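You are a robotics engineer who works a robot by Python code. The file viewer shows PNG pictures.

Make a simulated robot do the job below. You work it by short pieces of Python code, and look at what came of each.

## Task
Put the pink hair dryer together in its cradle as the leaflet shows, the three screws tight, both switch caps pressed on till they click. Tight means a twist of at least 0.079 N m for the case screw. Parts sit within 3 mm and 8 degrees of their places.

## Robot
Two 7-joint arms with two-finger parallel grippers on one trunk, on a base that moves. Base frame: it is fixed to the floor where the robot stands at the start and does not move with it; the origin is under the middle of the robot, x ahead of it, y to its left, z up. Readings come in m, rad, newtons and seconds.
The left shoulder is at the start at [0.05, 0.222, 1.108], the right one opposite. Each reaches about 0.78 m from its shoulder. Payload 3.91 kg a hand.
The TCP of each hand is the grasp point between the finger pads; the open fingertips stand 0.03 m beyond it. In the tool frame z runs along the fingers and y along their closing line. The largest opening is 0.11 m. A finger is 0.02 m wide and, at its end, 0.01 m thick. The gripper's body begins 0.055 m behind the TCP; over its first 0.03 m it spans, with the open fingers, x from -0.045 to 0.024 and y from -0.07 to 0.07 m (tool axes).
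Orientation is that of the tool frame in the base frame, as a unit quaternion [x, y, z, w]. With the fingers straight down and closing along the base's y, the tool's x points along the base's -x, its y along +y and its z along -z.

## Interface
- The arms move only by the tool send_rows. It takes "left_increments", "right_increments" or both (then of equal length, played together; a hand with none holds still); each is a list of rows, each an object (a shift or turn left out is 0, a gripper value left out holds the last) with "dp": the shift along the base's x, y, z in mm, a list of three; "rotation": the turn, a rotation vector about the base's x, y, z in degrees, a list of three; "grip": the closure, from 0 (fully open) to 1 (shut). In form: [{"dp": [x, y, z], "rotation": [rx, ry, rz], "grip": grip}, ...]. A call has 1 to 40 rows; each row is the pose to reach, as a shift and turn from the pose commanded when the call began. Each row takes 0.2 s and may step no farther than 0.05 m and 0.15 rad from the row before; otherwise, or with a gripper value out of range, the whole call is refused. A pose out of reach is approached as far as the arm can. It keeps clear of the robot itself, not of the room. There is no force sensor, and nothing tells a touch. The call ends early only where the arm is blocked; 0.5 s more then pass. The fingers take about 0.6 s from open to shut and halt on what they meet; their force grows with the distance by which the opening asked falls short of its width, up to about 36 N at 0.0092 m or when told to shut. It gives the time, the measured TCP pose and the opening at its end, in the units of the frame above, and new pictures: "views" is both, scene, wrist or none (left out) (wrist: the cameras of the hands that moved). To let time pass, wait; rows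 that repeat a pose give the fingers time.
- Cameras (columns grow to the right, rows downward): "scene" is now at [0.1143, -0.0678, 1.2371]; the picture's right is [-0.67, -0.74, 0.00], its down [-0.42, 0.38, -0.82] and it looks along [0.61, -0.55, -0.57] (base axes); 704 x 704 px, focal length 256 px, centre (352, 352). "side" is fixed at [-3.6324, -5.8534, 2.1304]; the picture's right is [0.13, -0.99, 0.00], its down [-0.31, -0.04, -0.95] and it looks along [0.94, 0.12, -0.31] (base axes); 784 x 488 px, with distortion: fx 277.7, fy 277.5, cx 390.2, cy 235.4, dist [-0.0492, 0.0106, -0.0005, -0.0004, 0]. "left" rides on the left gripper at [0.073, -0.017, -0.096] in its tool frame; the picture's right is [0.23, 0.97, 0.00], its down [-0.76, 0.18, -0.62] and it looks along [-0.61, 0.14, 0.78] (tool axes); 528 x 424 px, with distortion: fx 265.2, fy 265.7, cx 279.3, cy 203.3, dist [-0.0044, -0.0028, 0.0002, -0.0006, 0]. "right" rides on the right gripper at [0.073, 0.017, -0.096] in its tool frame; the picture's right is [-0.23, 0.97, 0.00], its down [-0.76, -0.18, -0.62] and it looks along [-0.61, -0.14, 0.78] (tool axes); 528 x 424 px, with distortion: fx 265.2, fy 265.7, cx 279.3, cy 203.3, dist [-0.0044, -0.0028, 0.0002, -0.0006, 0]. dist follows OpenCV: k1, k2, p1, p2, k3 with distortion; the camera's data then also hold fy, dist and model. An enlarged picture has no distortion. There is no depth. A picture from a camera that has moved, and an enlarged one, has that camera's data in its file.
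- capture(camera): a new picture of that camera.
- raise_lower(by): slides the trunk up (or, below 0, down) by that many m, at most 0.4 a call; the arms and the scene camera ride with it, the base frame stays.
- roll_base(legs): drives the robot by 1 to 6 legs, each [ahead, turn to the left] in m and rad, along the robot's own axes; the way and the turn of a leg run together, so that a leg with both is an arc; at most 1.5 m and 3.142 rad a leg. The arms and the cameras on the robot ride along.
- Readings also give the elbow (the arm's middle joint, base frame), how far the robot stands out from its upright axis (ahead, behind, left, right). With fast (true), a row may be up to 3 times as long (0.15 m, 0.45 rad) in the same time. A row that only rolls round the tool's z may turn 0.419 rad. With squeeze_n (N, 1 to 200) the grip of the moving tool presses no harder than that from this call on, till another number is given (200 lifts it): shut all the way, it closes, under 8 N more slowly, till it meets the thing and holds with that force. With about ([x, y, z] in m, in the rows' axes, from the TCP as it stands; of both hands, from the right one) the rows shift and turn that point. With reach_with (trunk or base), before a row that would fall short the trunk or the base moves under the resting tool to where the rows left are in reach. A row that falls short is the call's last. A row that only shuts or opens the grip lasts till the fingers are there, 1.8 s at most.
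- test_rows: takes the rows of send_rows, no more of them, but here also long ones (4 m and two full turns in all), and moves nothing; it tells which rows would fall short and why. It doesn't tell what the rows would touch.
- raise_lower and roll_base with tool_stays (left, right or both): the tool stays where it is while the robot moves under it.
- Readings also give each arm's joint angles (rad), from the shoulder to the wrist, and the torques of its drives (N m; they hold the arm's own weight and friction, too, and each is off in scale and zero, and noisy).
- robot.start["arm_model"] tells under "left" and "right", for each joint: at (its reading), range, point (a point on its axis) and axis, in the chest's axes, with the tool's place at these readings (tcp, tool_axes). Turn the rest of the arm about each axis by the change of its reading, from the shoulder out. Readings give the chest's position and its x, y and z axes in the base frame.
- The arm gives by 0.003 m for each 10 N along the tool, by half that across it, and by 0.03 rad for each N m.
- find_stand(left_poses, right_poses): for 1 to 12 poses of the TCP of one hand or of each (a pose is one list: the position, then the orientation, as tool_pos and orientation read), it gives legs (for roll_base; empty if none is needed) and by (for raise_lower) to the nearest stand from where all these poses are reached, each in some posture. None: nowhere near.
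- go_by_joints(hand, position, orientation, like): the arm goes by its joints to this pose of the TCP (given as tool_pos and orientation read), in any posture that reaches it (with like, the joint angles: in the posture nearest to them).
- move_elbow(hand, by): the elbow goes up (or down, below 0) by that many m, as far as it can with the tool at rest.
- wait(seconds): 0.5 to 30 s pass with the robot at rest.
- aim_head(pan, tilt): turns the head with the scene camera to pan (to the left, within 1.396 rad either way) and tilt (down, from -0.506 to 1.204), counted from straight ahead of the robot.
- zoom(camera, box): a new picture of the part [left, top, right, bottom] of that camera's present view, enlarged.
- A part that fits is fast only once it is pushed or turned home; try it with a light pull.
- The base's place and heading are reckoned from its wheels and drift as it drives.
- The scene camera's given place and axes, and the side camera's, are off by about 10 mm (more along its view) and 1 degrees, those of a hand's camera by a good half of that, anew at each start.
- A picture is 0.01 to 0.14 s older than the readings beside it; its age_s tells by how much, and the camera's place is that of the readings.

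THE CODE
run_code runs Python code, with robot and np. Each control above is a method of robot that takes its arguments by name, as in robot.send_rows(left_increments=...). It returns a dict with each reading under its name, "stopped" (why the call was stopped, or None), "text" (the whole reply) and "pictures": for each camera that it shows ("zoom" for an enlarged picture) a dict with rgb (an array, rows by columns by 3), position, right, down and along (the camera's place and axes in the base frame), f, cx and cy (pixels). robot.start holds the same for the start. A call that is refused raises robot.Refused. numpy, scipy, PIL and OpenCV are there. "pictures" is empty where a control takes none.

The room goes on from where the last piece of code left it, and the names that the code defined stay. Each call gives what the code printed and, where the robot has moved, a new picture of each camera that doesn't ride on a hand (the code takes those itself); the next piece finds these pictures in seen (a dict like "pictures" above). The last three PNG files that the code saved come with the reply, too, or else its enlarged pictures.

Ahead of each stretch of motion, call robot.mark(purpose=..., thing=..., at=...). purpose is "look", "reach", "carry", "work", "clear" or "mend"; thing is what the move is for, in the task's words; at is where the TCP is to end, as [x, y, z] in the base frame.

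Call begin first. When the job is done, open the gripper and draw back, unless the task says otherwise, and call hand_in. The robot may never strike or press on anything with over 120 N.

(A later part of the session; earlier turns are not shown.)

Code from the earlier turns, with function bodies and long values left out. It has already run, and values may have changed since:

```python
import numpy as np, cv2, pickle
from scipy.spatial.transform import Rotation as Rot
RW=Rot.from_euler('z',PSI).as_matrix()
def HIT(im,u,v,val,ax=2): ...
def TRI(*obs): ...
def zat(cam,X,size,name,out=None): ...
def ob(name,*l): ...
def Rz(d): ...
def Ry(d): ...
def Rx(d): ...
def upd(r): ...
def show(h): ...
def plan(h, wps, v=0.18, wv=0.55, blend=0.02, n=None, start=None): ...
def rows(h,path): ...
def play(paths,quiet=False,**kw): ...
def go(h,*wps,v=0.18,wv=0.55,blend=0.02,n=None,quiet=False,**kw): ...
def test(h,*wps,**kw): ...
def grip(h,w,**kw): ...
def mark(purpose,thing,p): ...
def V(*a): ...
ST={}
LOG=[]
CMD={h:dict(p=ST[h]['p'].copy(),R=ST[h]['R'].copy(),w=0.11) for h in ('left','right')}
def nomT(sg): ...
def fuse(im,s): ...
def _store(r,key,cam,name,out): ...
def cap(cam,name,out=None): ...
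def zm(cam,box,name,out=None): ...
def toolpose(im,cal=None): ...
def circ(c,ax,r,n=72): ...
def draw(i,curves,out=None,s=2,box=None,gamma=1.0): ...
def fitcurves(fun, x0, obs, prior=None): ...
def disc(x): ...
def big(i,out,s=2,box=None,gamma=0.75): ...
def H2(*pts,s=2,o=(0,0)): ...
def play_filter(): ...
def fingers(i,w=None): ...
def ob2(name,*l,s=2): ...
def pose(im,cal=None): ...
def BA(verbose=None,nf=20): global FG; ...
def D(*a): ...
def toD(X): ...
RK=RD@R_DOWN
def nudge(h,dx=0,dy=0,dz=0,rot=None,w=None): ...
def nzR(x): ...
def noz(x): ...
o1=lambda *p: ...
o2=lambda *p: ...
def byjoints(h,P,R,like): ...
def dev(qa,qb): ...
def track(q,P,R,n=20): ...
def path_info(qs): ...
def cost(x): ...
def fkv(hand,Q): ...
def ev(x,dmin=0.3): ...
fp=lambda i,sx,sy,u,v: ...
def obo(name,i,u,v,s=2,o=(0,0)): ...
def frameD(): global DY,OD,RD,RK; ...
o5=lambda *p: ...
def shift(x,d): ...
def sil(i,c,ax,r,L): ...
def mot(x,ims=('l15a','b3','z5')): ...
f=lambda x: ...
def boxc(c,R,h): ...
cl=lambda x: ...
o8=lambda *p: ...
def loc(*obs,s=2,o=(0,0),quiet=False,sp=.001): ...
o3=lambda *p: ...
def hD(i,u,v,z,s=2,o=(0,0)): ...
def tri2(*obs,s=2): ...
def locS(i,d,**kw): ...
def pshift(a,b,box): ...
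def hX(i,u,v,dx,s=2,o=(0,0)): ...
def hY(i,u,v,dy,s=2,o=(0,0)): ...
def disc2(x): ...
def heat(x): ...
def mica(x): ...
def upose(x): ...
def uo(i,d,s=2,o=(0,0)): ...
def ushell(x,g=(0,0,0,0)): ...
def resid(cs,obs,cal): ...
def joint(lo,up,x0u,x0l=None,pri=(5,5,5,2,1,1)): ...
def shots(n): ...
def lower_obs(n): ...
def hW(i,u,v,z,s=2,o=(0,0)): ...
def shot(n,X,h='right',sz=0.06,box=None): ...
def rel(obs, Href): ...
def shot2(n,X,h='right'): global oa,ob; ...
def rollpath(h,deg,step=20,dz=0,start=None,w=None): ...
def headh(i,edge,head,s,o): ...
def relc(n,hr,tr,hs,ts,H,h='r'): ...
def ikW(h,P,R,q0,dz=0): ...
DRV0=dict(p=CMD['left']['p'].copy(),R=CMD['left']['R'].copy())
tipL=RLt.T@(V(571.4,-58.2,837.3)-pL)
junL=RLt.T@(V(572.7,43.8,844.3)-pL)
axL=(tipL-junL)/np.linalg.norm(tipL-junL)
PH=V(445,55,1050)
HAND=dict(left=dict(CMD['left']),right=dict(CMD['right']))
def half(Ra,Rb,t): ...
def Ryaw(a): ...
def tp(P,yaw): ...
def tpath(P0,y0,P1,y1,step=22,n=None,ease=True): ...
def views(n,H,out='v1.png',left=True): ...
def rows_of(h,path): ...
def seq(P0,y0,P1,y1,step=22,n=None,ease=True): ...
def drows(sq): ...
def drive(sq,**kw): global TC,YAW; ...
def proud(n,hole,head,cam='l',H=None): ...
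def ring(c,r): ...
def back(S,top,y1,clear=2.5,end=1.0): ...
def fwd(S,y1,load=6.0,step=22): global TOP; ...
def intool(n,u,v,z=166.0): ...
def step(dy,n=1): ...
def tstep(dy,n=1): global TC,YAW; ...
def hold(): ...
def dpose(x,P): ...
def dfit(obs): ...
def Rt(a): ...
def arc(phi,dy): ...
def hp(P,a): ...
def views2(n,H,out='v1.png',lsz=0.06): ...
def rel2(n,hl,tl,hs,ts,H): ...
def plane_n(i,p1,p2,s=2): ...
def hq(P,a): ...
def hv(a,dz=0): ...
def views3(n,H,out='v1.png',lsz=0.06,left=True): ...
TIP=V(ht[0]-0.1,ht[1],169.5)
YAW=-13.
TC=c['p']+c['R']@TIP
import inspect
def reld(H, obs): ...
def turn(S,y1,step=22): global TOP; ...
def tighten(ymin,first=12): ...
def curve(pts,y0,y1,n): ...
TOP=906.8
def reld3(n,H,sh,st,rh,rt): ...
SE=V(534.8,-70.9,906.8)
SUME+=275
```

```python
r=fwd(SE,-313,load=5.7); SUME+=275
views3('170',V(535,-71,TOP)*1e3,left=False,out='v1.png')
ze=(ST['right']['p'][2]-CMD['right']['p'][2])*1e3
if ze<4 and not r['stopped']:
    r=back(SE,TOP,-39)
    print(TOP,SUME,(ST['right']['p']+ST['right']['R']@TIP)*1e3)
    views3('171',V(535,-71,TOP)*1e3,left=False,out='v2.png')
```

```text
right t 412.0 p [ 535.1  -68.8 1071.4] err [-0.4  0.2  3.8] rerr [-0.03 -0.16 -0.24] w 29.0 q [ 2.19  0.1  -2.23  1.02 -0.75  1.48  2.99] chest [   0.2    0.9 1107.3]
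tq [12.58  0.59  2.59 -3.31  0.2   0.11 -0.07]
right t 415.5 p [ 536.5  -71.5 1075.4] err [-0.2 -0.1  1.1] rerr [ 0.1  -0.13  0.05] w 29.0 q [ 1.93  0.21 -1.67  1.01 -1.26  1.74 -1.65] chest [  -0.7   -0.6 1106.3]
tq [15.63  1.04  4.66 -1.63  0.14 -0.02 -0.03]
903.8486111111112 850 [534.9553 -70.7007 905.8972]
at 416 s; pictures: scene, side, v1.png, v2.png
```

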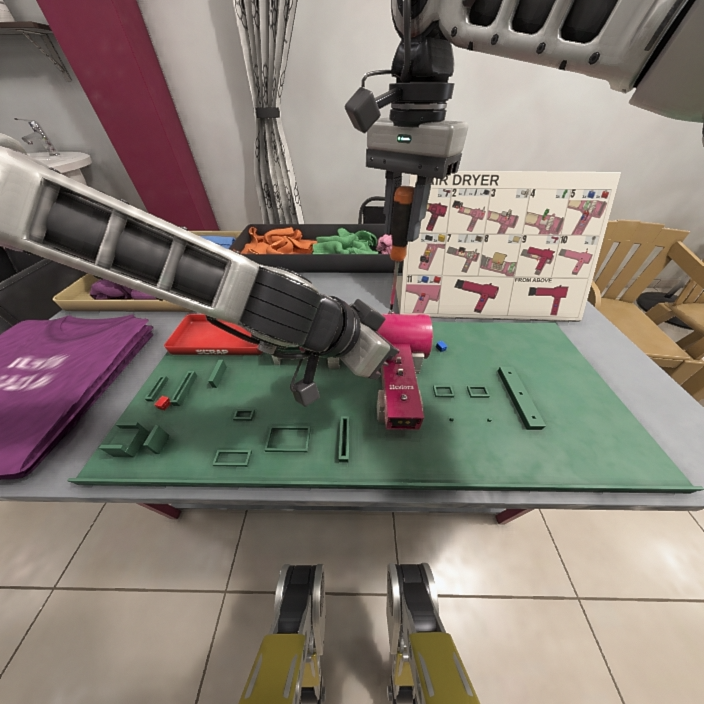

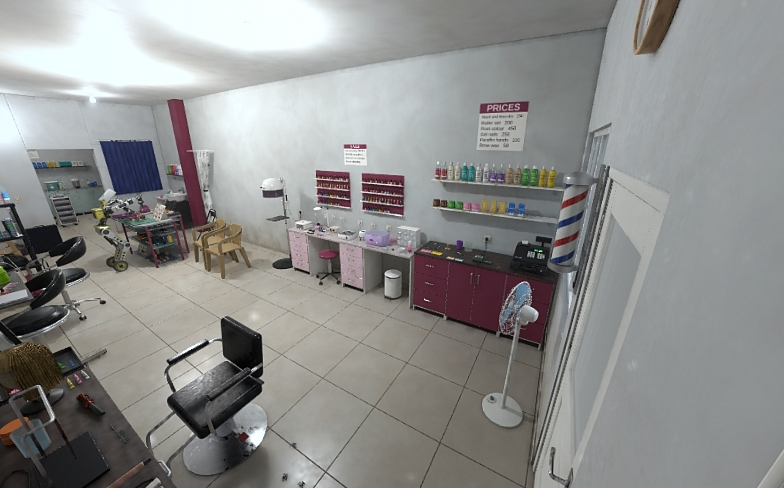

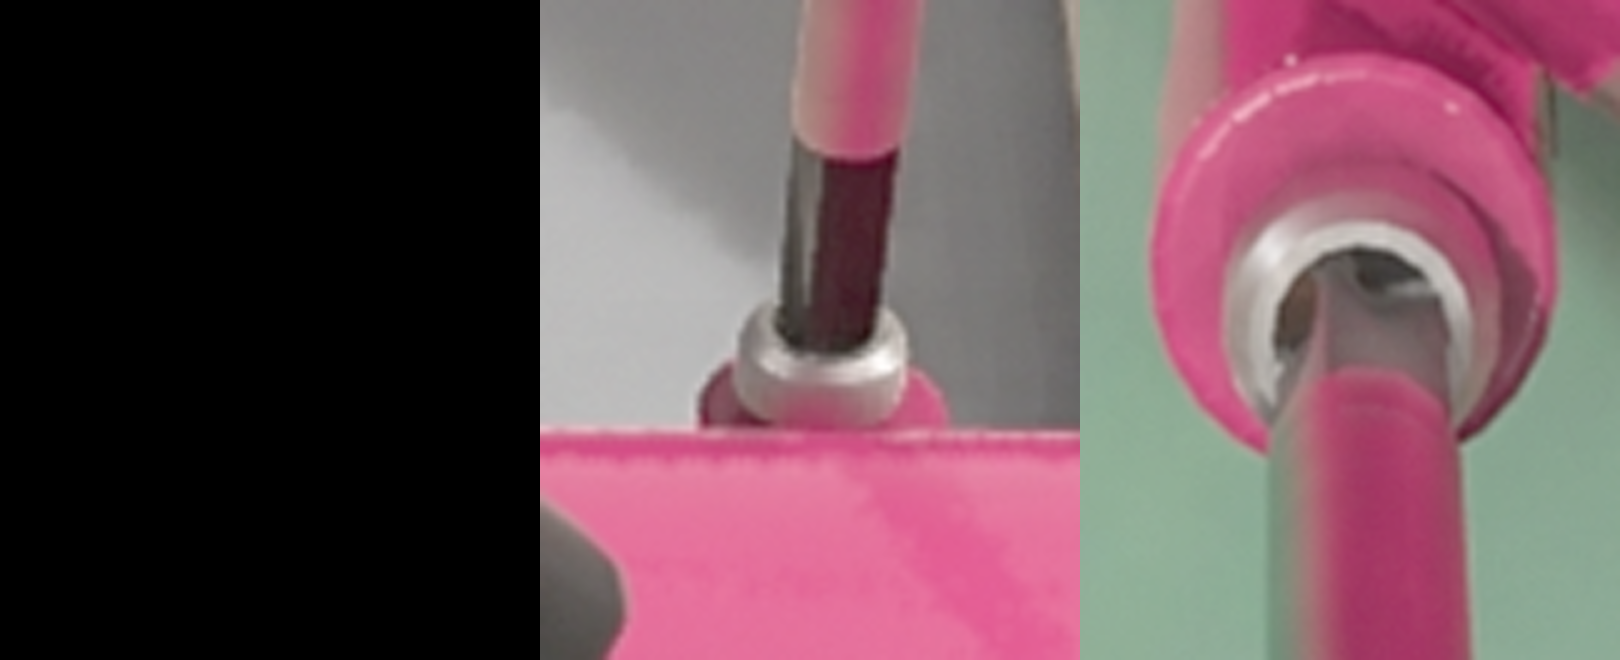

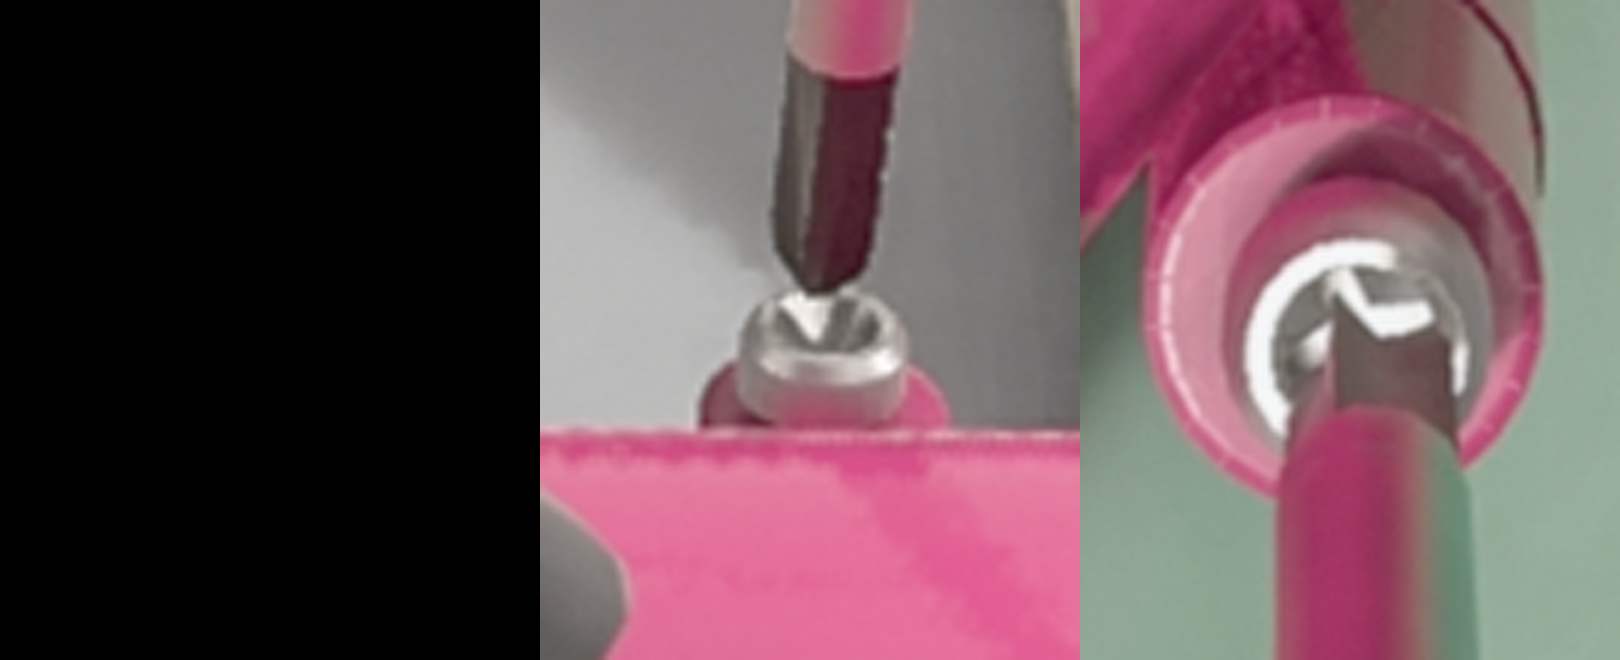

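```python
r=fwd(SE,-319,load=5.7); SUME+=280
views3('172',V(535,-71,TOP)*1e3,left=False,out='v1.png')
ze=(ST['right']['p'][2]-CMD['right']['p'][2])*1e3
if ze<4.3 and not r['stopped']:
    r=back(SE,TOP,37)
    print(TOP,SUME,(ST['right']['p']+ST['right']['R']@TIP)*1e3)
    views3('173',V(535,-71,TOP)*1e3,left=False,out='v2.png')
```

```text
right t 419.6 p [ 534.7  -68.1 1069.4] err [-1.   1.   2.7] rerr [-0.07 -0.32 -0.07] w 29.0 q [ 2.26  0.03 -2.42  1.03 -0.56  1.41  3.02] chest [  -0.5    0.9 1108.1]
tq [12.7   0.95  1.79 -3.7   0.25  0.11  0.  ]
right t 423.9 p [ 535.5  -69.9 1073.7] err [-0.3 -0.7  0.3] rerr [0.   0.   0.22] w 29.0 q [ 1.91  0.2  -1.63  1.01 -1.29  1.75 -2.97] chest [  -0.2    0.8 1107.8]
tq [15.71  1.03  4.65 -1.48  0.05 -0.04  0.02]
902.876388888889 1130 [534.5379 -71.5996 904.2   ]
at 424 s; pictures: scene, side, v1.png, v2.png
```

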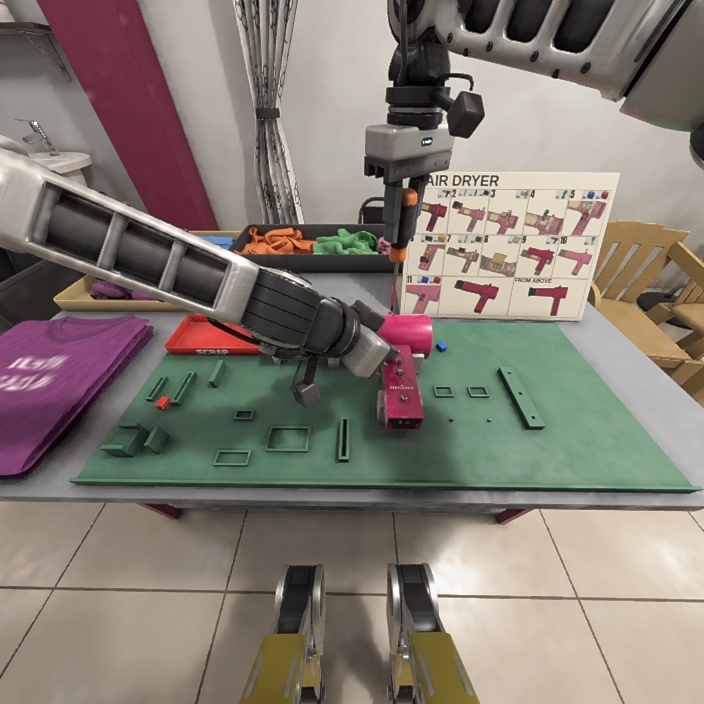

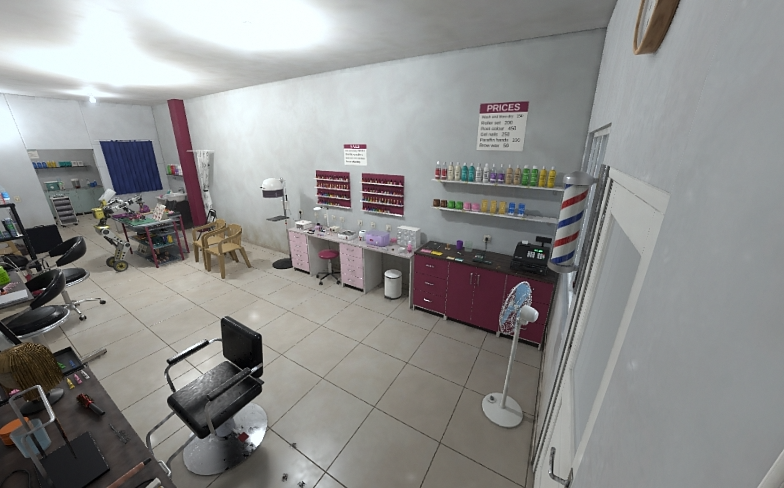

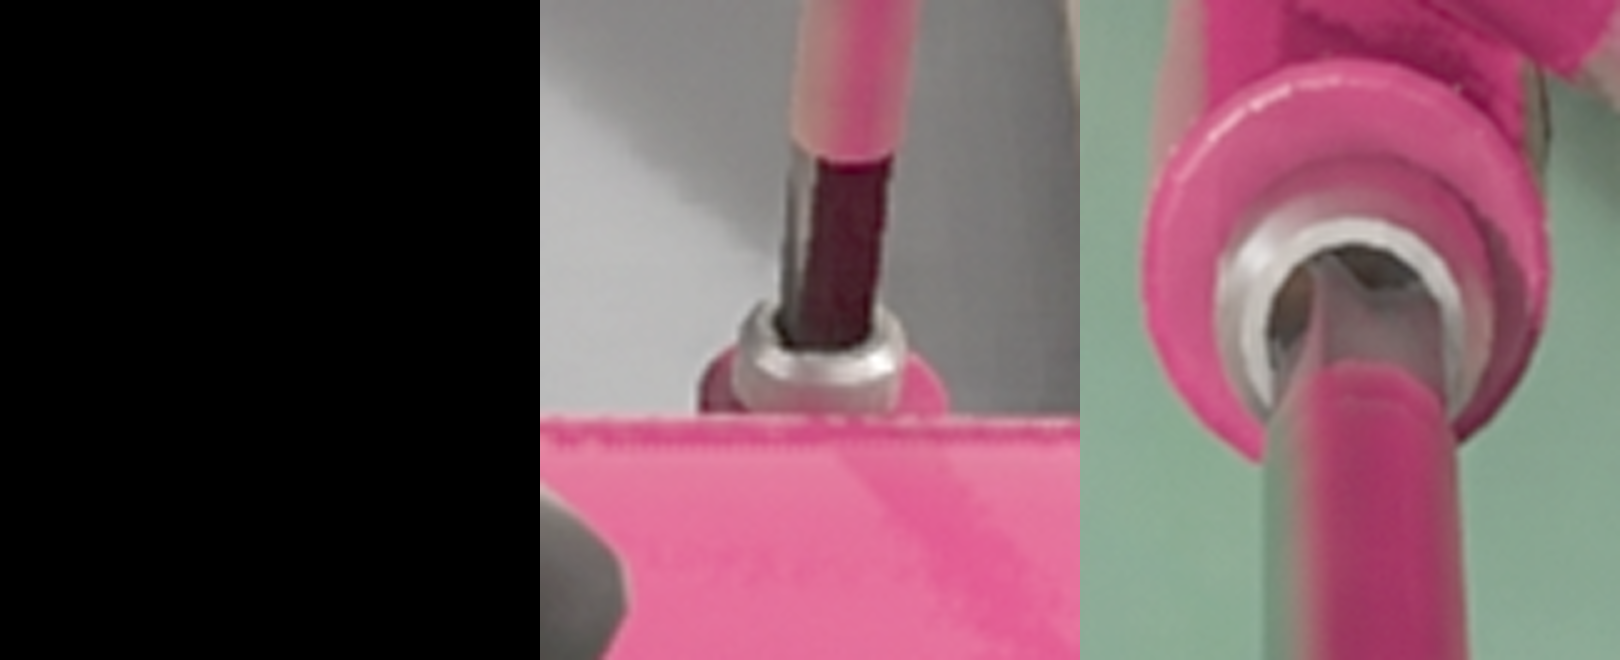

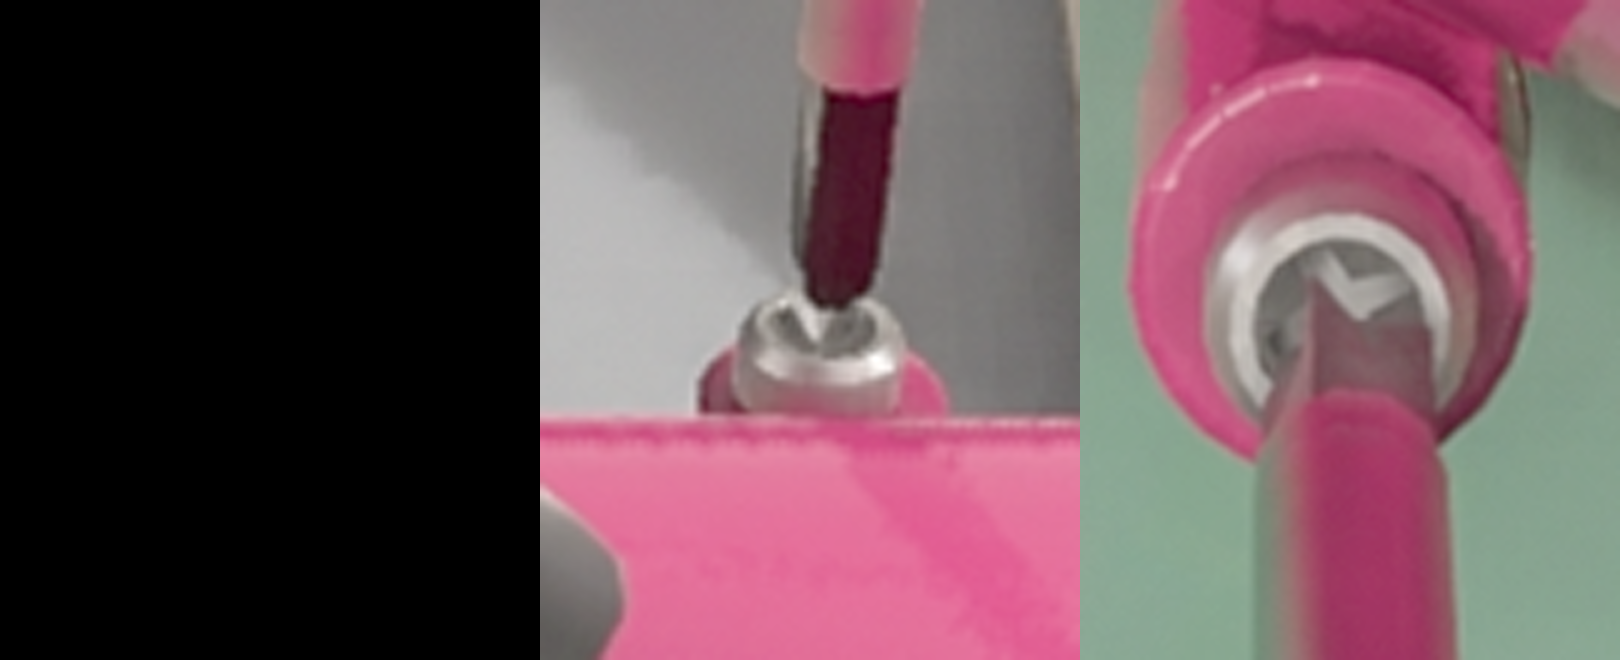

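```python
r=fwd(SE,-266,load=6.0); SUME+=37+266
views3('174',V(535,-71,TOP)*1e3,left=False,out='v1.png')
if ST['right']['tq'][6]<0.06 and not r['stopped']:
    SUME+=tighten(-320,12)
print(SUME); show('left')
views3('175',V(535,-71,901.7)*1e3,left=False,out='v2.png')
```

```text
right t 428.2 p [ 532.8  -69.1 1068.3] err [-1.1  0.   3. ] rerr [ 0.04 -0.16 -0.38] w 29.0 q [ 2.17  0.12 -2.19  1.04 -0.8   1.49  2.2 ] chest [  -0.5    0.1 1106.7]
tq [13.29  0.94  2.21 -3.36 -0.18  0.17 -0.01]
yaw -278.0 tq7 0.02 rerr [-0.07 -0.09 -0.33] zerr 2.1 w 29.0 None
yaw -288.0 tq7 0.04 rerr [ 0.25 -0.07 -0.23] zerr 2.1 w 29.0 None
yaw -297.0 tq7 0.1 rerr [ 0.24 -0.09 -0.02] zerr 2.0 w 29.0 None
yaw -305.125 tq7 0.16 rerr [ 0.23 -0.11 -0.08] zerr 2.0 w 29.0 None
1472.125
left t 430.4 p [410.2 -40.  926.4] err [ 0.3 -1.1  3.2] rerr [-0.39 -0.41 -0.05] w 0.0 q [ 1.93  0.41 -2.11  2.11 -2.36  0.57 -1.87] chest [  -0.6    0.1 1106.7]
at 430 s; pictures: scene, side, v1.png, v2.png
```

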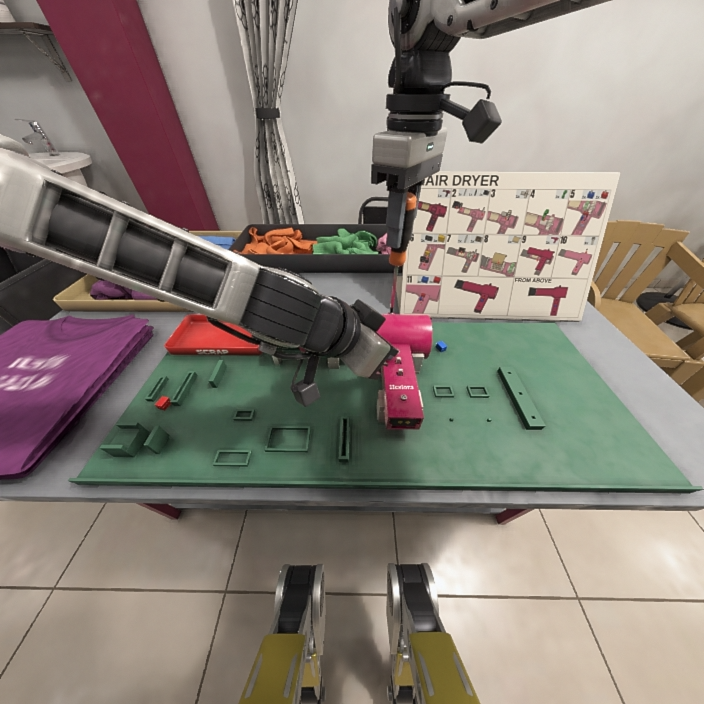

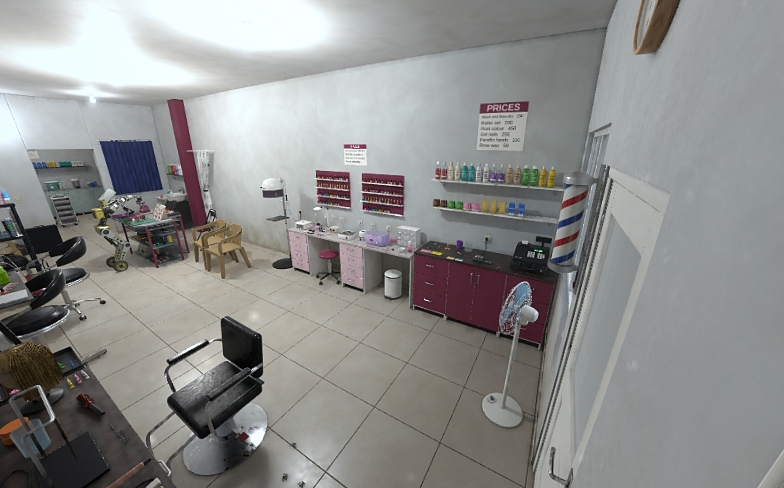

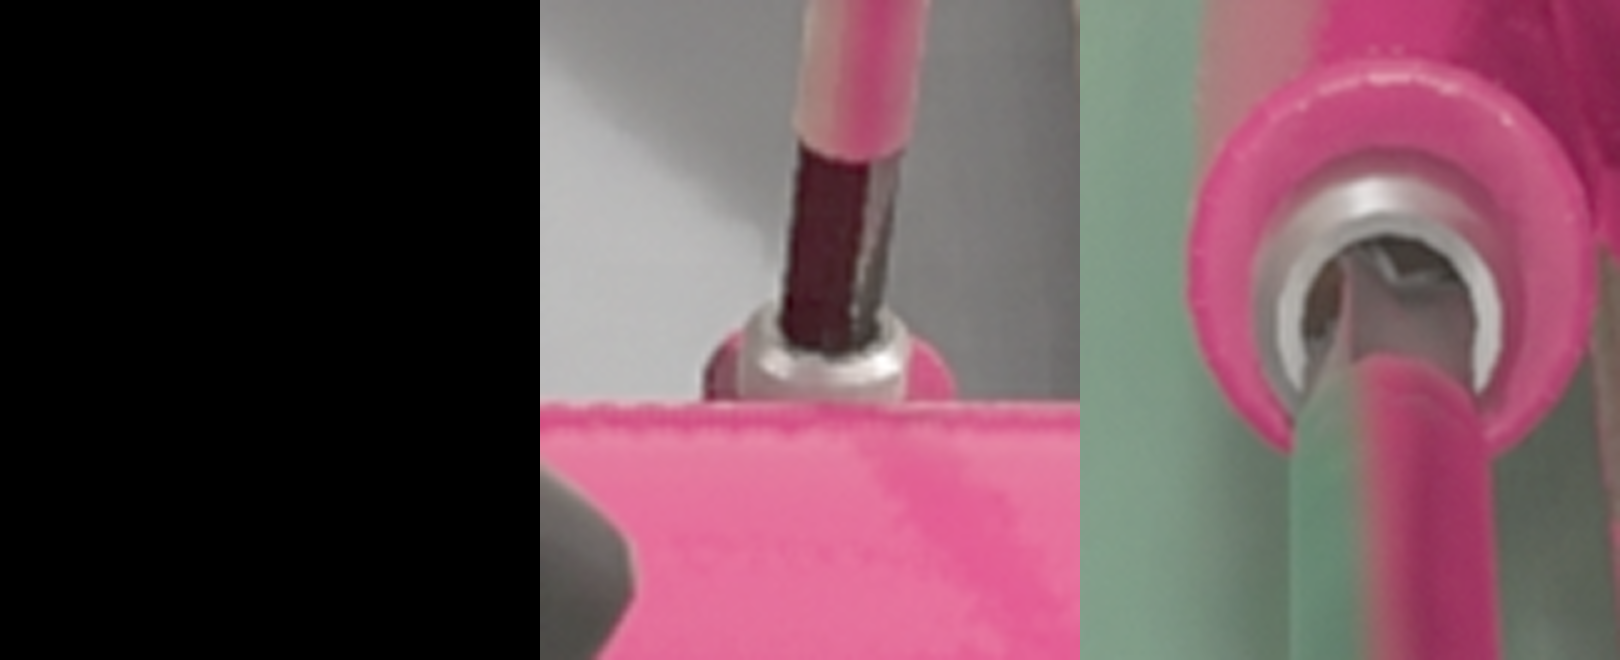

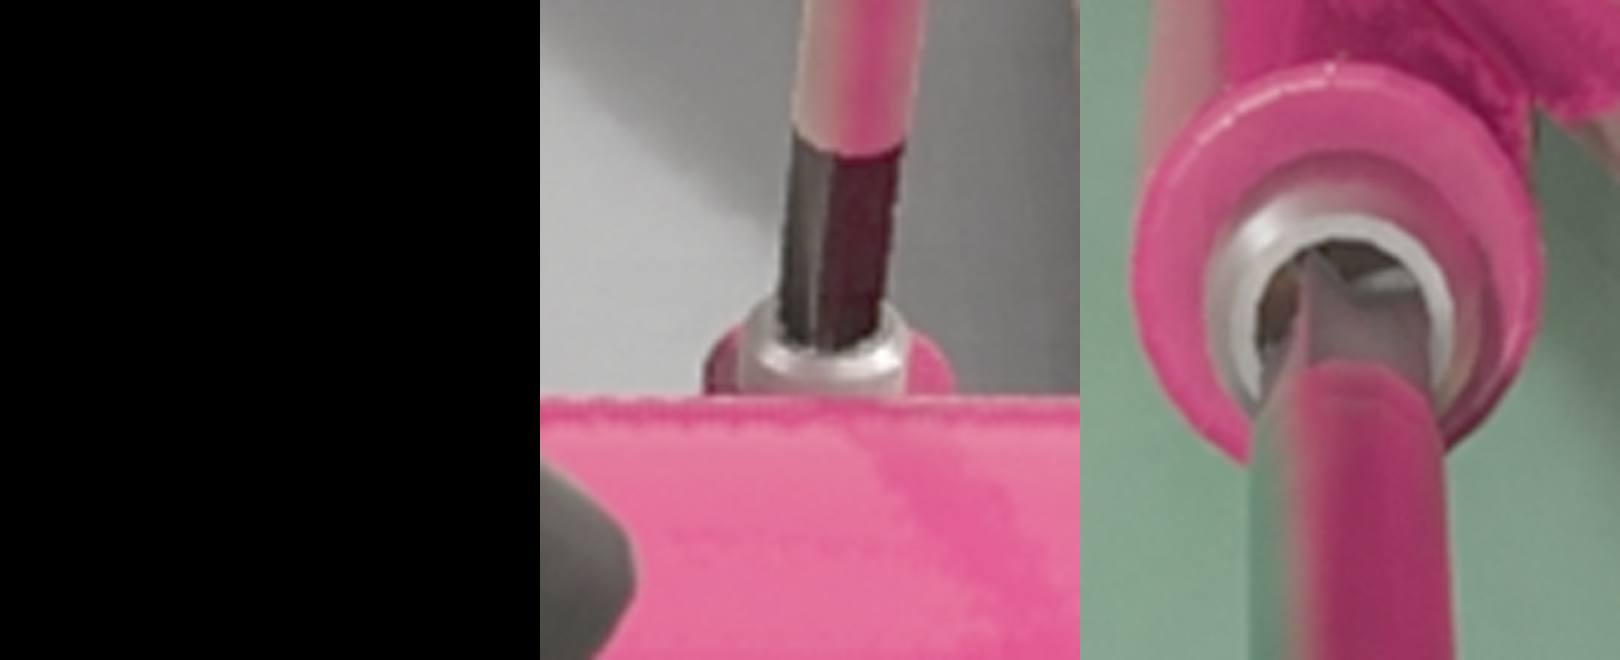

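```python
import re,json
def fld(t,k):
    m=re.search(k+r': (\[.*?\]|[-\d.]+)',t); return json.loads(m.group(1)) if m else None
for t in LOG:
    ts=fld(t,'time_s')
    if ts and 296<ts<351 or ts and 384<ts<389:
        q=fld(t,'right_joint angles'); tq=fld(t,'right_joint torques'); p=fld(t,'right_tool_pos'); o=fld(t,'right_orientation')
        R=RW.T@Rot.from_quat(o).as_matrix() if RW.shape==(3,3) else None
        yaw=np.degrees(np.arctan2(-(R@RK.T)[0,1],(R@RK.T)[0,0]))-1.16
        print(ts,'z',p[2],'yaw %.1f'%yaw,'q7',q[6],'tq7',tq[6],'tq1',tq[0])
```

```text
299.6 z 1.0711 yaw 75.5 q7 2.887 tq7 -0.02 tq1 7.61
304.0 z 1.0753 yaw 75.2 q7 -2.913 tq7 -0.08 tq1 11.29
308.7 z 1.0695 yaw 75.4 q7 2.836 tq7 -0.02 tq1 7.09
313.0 z 1.0732 yaw 74.7 q7 -2.916 tq7 -0.09 tq1 11.61
317.8 z 1.0688 yaw 75.4 q7 2.817 tq7 0.0 tq1 7.2
322.4 z 1.0717 yaw 75.1 q7 -2.906 tq7 -0.03 tq1 12.16
324.9 z 1.068 yaw -24.5 q7 -1.23 tq7 0.16 tq1 7.68
325.4 z 1.068 yaw -24.6 q7 -1.227 tq7 0.1 tq1 7.71
325.9 z 1.068 yaw -29.7 q7 -1.14 tq7 0.19 tq1 8.18
326.4 z 1.068 yaw -29.8 q7 -1.138 tq7 0.15 tq1 8.04
328.4 z 1.0813 yaw -12.5 q7 -1.737 tq7 0.22 tq1 13.05
331.3 z 1.0825 yaw -13.5 q7 -1.51 tq7 0.0 tq1 11.64
333.4 z 1.0996 yaw -14.1 q7 -1.295 tq7 -0.05 tq1 10.28
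335.4 z 1.0997 yaw -14.1 q7 -1.295 tq7 -0.03 tq1 10.3
336.6 z 1.0781 yaw -14.1 q7 -1.265 tq7 0.0 tq1 10.24
337.8 z 1.0722 yaw -15.1 q7 -1.129 tq7 -0.1 tq1 9.91
338.7 z 1.0686 yaw -15.0 q7 -1.124 tq7 0.09 tq1 7.22
340.4 z 1.0684 yaw -13.6 q7 -1.281 tq7 0.03 tq1 7.72
342.1 z 1.0681 yaw -12.8 q7 -1.433 tq7 -0.08 tq1 9.33
342.6 z 1.0687 yaw -12.9 q7 -1.424 tq7 -0.07 tq1 9.94
343.7 z 1.0673 yaw -23.6 q7 -1.244 tq7 0.14 tq1 8.66
344.3 z 1.0673 yaw -28.2 q7 -1.164 tq7 0.2 tq1 9.99
344.8 z 1.0673 yaw -28.3 q7 -1.164 tq7 0.15 tq1 9.67
345.3 z 1.0683 yaw -27.9 q7 -1.173 tq7 0.01 tq1 8.79
346.2 z 1.0733 yaw -27.7 q7 -1.178 tq7 -0.01 tq1 12.05
347.1 z 1.0713 yaw -27.3 q7 -1.185 tq7 -0.03 tq1 11.1
349.0 z 1.0712 yaw -27.4 q7 -1.185 tq7 -0.05 tq1 11.21
350.2 z 1.0874 yaw -27.3 q7 -1.194 tq7 -0.1 tq1 11.61
384.8 z 1.068 yaw 101.6 q7 2.306 tq7 -0.01 tq1 10.58
385.5 z 1.0675 yaw 87.6 q7 2.527 tq7 0.01 tq1 10.32
386.0 z 1.0675 yaw 77.8 q7 2.676 tq7 0.04 tq1 10.02
386.6 z 1.0675 yaw 68.8 q7 2.81 tq7 0.12 tq1 10.45
387.1 z 1.0669 yaw 63.5 q7 2.89 tq7 0.19 tq1 9.7
388.4 z 1.0818 yaw 64.1 q7 2.866 tq7 -0.1 tq1 11.19
at 430 s; pictures: none, as the robot has not moved
```

```python
mark('clear','screwdriver out of the ear screw',tp(np.r_[TC[:2],0.911],YAW)['p'])
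y=YAW+1.0
r=drive([(TC.copy(),y),(TC+V(0,0,4),y),(TC+V(0,0,9),y),(TC+V(0,0,14),y)])
print((ST['right']['p']+ST['right']['R']@TIP)*1e3); show('left')
views3('176',V(535,-71,903)*1e3,left=False)
zm('scene',[340,305,465,430],'s176b'); big('s176b','v2.png',s=2)
```

```text
right t 431.4 p [ 535.4  -69.1 1079.5] err [ 0.3 -0.2  0.2] rerr [ 0.23 -0.1  -0.25] w 29.0 q [ 2.22  0.09 -2.27  1.   -0.7   1.49  2.81] chest [  -0.2    0.  1106.7]
tq [15.21  1.03  3.22 -4.47  0.1   0.05 -0.11]
[535.3644 -70.3954 909.9931]
left t 431.4 p [410.4 -40.  926.4] err [ 0.5 -1.1  3.2] rerr [-0.39 -0.41 -0.05] w 0.0 q [ 1.93  0.41 -2.11  2.11 -2.36  0.57 -1.87] chest [  -0.2    0.  1106.7]
at 431 s; pictures: scene, side, v1.png, v2.png
```

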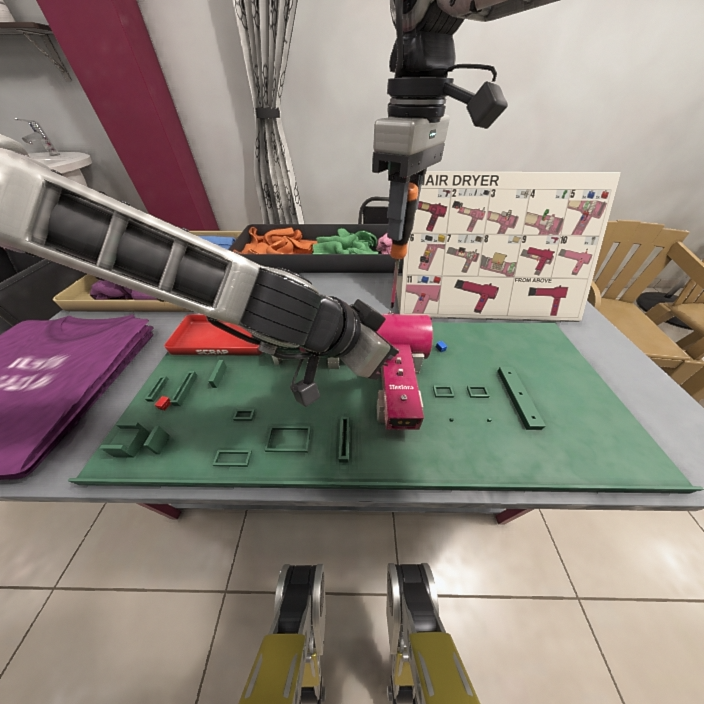

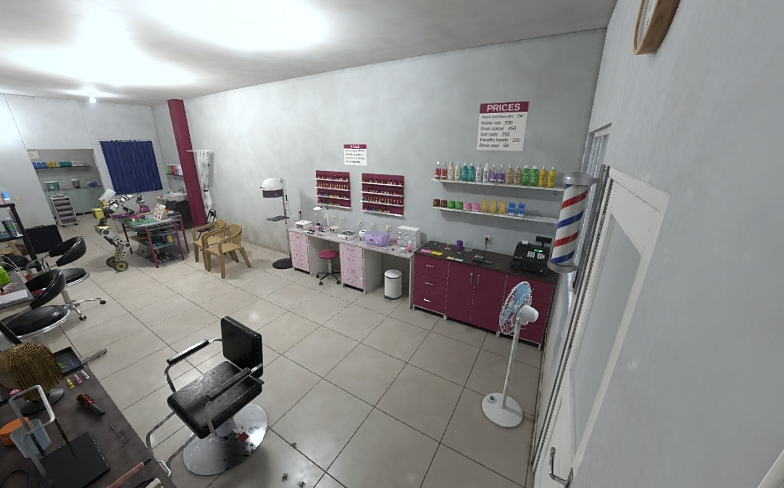

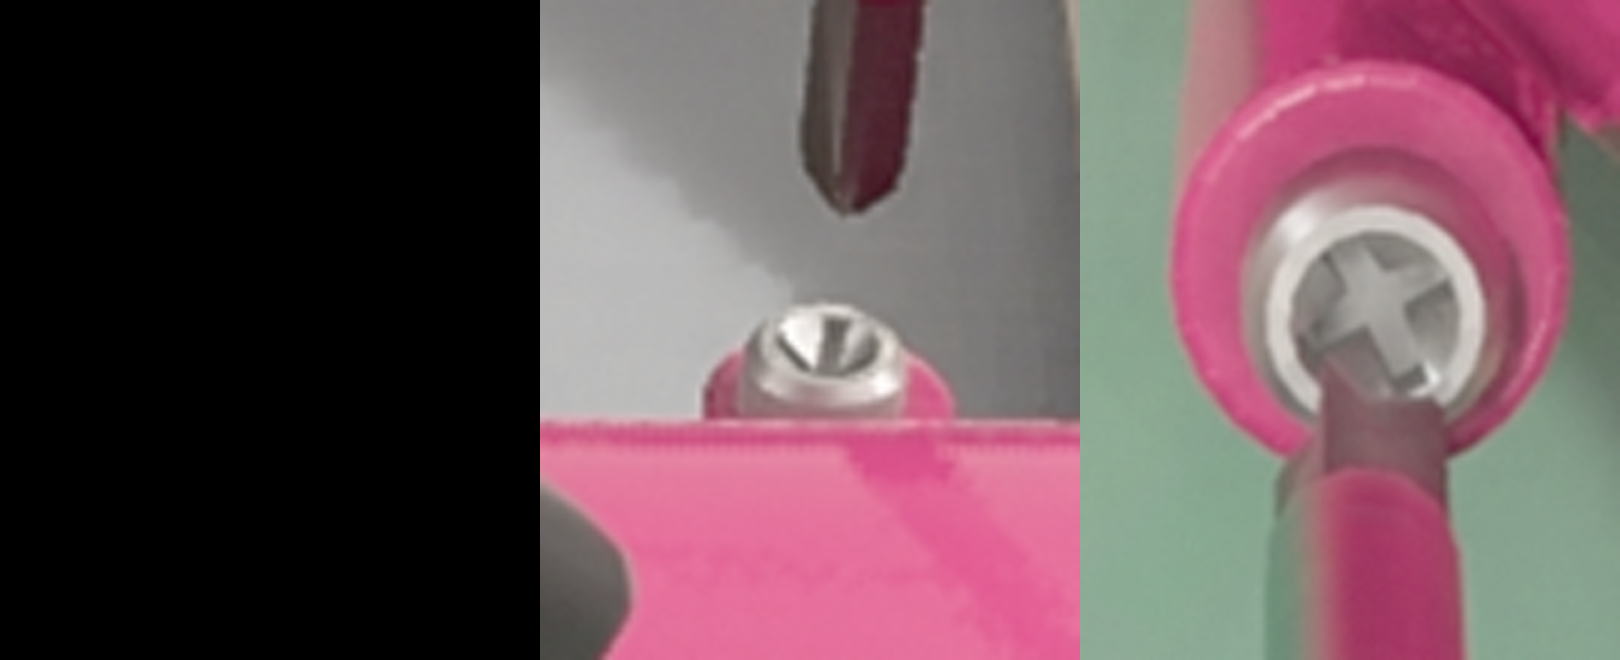

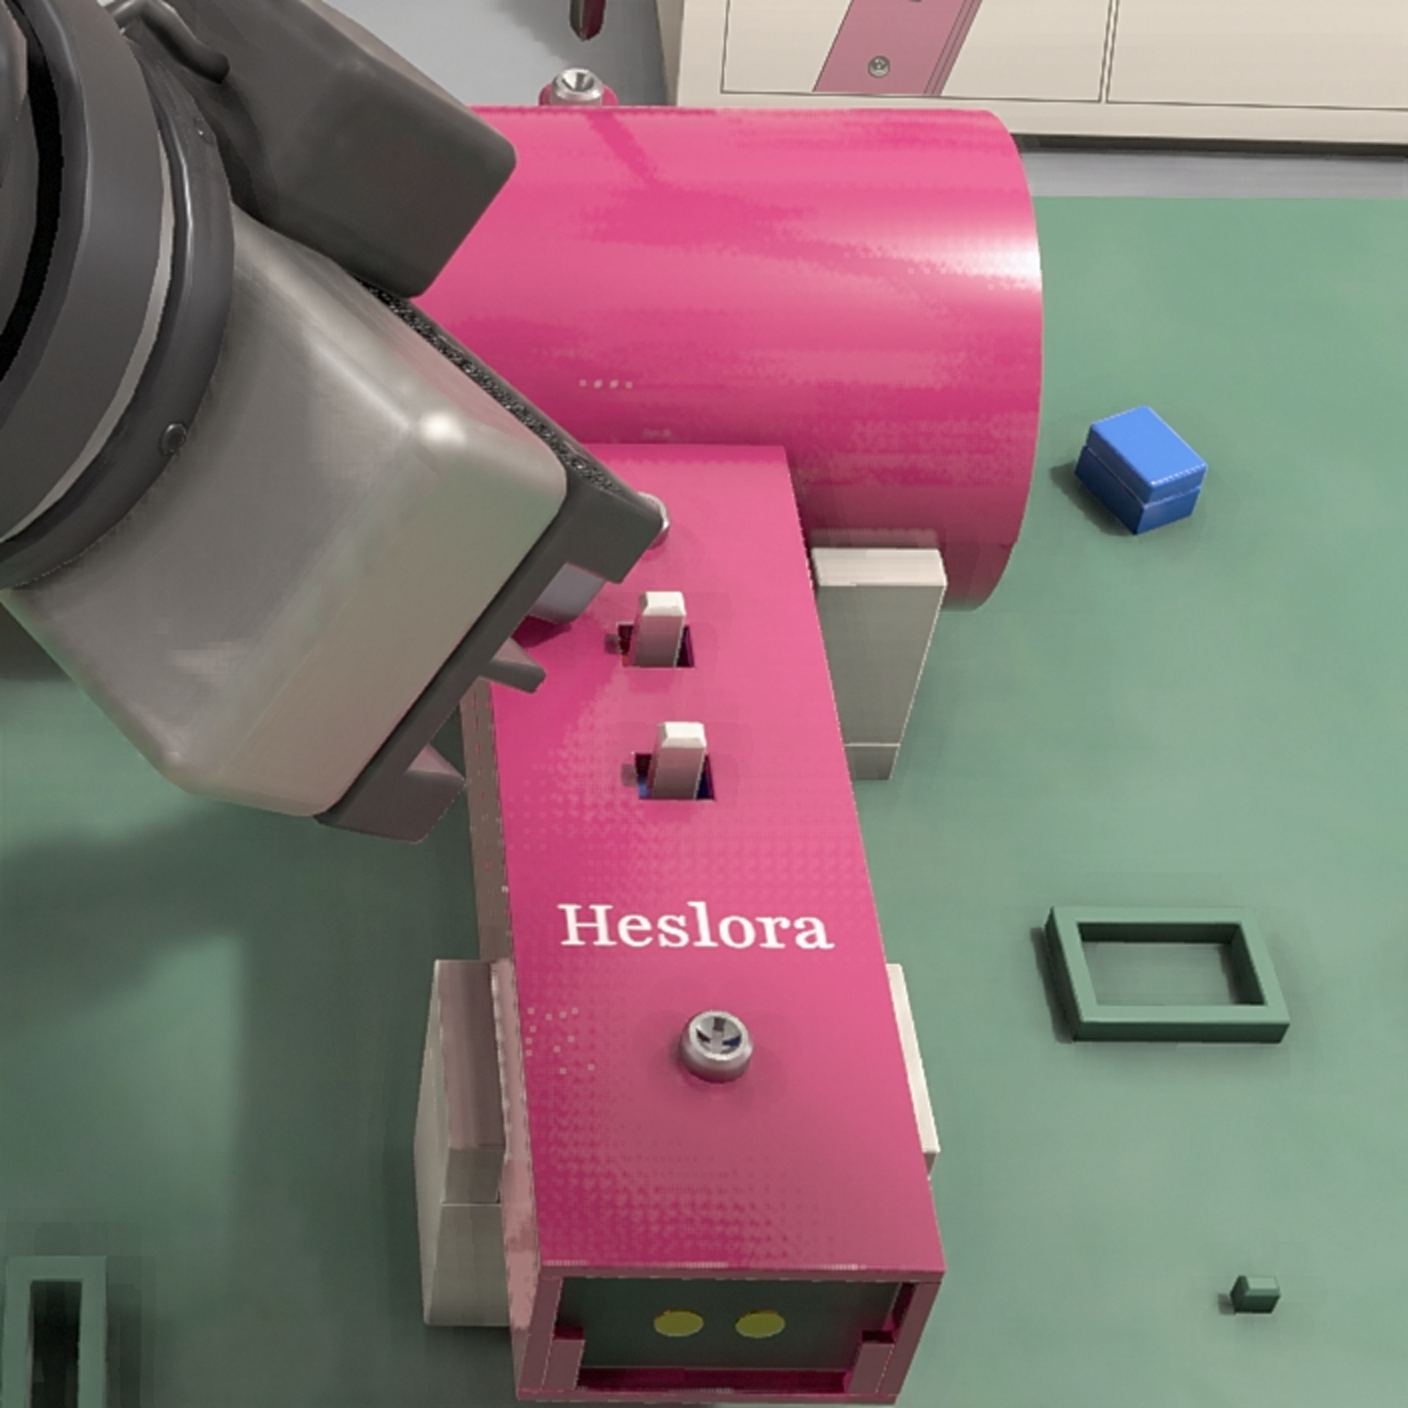

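```python
print(HAND); print(DRV0); print(tipL,junL,axL); print(PH); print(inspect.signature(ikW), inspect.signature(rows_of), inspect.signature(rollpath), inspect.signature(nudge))
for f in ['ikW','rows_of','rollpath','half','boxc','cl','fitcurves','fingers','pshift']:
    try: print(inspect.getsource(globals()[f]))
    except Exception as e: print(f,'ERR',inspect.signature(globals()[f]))
import dis
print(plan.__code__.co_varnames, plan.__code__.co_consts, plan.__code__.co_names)
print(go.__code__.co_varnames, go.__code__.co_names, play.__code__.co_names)
for t in LOG:
    ts=fld(t,'time_s')
    if ts and 255<ts<296:
        print(ts,'L',(toD(np.array(fld(t,'left_tool_pos')))*1e3).round(),fld(t,'left_width'),fld(t,'left_joint angles'),'R',(toD(np.array(fld(t,'right_tool_pos')))*1e3).round(),fld(t,'right_width'))
```

```text
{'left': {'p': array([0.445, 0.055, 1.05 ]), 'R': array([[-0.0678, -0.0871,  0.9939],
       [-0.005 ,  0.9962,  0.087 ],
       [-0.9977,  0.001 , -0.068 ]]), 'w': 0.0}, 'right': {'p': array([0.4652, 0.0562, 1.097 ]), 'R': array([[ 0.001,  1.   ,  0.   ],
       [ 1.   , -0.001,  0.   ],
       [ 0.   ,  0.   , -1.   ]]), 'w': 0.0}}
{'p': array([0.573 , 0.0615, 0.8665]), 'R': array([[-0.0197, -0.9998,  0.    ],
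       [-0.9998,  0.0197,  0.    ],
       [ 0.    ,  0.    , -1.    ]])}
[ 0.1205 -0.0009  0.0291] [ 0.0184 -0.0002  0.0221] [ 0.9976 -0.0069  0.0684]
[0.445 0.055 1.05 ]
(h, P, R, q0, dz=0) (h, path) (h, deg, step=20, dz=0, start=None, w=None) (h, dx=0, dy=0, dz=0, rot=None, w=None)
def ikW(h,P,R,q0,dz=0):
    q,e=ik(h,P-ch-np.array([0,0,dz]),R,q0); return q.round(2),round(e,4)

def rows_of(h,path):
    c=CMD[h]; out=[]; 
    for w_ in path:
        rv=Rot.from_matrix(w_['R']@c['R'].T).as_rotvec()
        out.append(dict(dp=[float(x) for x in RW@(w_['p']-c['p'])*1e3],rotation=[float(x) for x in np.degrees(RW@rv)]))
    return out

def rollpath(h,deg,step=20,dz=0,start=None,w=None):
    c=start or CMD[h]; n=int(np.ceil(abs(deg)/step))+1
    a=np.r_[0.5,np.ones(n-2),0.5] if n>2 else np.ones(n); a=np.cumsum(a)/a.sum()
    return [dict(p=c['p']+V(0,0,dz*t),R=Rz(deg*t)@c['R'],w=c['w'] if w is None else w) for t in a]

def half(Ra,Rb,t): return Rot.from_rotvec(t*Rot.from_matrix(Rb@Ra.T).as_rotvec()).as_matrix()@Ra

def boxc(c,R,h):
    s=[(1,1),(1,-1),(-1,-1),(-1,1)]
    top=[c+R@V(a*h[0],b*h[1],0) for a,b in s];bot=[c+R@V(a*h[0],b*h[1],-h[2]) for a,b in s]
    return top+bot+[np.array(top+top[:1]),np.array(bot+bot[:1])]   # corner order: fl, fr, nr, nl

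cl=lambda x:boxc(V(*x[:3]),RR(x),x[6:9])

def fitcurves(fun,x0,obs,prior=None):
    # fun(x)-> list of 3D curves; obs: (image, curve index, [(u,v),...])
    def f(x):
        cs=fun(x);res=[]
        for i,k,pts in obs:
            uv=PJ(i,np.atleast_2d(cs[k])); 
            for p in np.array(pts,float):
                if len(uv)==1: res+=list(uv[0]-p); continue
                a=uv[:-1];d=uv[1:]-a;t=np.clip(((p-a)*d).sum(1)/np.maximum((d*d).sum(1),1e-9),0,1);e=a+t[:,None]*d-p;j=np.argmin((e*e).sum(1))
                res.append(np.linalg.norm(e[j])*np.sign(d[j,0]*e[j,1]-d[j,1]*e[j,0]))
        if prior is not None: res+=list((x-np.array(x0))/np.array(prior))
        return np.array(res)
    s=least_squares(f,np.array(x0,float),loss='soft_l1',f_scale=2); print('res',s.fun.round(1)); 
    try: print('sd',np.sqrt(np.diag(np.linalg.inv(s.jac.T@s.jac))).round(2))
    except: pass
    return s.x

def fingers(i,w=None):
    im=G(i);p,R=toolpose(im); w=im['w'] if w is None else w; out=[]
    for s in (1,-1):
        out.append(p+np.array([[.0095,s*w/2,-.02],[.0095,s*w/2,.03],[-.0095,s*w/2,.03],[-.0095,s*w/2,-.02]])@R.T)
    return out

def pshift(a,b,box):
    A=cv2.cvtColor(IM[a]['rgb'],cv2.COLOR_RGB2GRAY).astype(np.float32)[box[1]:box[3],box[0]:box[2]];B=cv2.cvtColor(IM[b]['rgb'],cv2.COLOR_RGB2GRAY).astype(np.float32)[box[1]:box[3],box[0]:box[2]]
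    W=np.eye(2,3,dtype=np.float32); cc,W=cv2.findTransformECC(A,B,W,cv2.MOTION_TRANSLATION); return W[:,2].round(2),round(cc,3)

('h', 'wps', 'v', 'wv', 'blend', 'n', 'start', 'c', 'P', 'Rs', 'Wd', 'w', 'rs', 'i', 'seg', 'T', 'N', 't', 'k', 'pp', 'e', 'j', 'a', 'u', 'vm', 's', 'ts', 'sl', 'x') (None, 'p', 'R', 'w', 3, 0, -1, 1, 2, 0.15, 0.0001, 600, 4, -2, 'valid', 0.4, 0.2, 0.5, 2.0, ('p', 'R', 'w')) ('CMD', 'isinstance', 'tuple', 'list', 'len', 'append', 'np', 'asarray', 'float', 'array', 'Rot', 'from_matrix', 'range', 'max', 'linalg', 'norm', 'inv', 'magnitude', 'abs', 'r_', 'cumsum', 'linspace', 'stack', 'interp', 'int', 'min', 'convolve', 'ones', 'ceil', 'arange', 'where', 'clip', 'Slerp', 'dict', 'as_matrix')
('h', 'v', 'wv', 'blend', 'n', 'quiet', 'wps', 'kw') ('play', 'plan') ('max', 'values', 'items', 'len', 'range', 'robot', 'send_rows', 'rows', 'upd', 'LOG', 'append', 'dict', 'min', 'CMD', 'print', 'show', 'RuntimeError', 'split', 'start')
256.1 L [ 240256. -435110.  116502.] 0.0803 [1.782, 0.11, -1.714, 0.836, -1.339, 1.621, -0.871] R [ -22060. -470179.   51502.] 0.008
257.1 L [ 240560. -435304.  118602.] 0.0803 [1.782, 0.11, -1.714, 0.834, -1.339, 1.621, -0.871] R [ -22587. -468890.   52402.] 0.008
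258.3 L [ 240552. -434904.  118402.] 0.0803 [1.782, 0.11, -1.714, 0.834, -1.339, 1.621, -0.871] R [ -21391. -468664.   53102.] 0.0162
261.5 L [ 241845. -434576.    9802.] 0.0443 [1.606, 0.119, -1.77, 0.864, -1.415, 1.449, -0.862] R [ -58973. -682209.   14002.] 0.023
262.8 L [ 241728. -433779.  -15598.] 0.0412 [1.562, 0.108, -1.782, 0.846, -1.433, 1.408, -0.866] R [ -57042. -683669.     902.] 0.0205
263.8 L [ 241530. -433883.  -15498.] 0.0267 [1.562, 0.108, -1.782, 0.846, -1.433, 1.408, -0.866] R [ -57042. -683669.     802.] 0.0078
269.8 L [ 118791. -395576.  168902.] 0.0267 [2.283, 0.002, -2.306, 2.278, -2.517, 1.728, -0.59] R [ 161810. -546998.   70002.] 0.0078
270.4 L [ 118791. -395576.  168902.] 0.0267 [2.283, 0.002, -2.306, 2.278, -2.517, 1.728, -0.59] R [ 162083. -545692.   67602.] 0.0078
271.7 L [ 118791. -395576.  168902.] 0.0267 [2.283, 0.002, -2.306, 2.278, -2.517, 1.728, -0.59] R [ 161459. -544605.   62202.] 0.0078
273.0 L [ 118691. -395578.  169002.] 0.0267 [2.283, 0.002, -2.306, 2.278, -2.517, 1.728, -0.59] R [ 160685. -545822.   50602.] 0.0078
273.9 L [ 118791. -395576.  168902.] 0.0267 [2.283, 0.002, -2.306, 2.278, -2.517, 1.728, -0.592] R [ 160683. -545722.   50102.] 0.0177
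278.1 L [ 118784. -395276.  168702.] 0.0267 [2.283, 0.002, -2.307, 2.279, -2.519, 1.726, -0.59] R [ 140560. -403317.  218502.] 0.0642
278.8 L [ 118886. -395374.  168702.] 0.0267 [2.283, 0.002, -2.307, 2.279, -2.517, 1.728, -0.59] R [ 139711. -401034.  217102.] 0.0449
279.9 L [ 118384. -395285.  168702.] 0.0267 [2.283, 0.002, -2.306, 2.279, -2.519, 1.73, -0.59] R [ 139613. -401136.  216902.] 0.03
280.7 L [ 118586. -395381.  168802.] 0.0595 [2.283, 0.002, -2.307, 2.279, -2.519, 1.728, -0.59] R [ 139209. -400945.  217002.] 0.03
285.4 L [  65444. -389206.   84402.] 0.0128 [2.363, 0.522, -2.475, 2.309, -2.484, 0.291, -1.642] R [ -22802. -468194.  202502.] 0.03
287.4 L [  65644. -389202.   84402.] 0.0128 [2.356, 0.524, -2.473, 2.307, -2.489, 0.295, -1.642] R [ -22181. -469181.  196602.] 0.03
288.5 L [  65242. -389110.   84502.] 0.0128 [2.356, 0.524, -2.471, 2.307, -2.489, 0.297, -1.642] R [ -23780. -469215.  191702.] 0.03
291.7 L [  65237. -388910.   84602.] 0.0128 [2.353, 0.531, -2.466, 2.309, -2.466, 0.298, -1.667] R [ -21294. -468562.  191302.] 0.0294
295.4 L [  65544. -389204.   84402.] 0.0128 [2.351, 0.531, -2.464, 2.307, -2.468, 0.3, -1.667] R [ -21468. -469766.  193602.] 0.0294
at 431 s; pictures: none, as the robot has not moved
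```

```python
zm('scene',[382,287,499,404],'s177b'); zm('scene',[104,344,221,461],'s177r')
draw('s177b',[],'v1.png',s=8,box=[292,292,412,412],gamma=0.75)
draw('s177r',[],'v2.png',s=8,box=[292,292,412,412],gamma=0.75)
big('s177r','v3.png',s=1.5)
```

```text
at 431 s; pictures: v1.png, v2.png, v3.png
```

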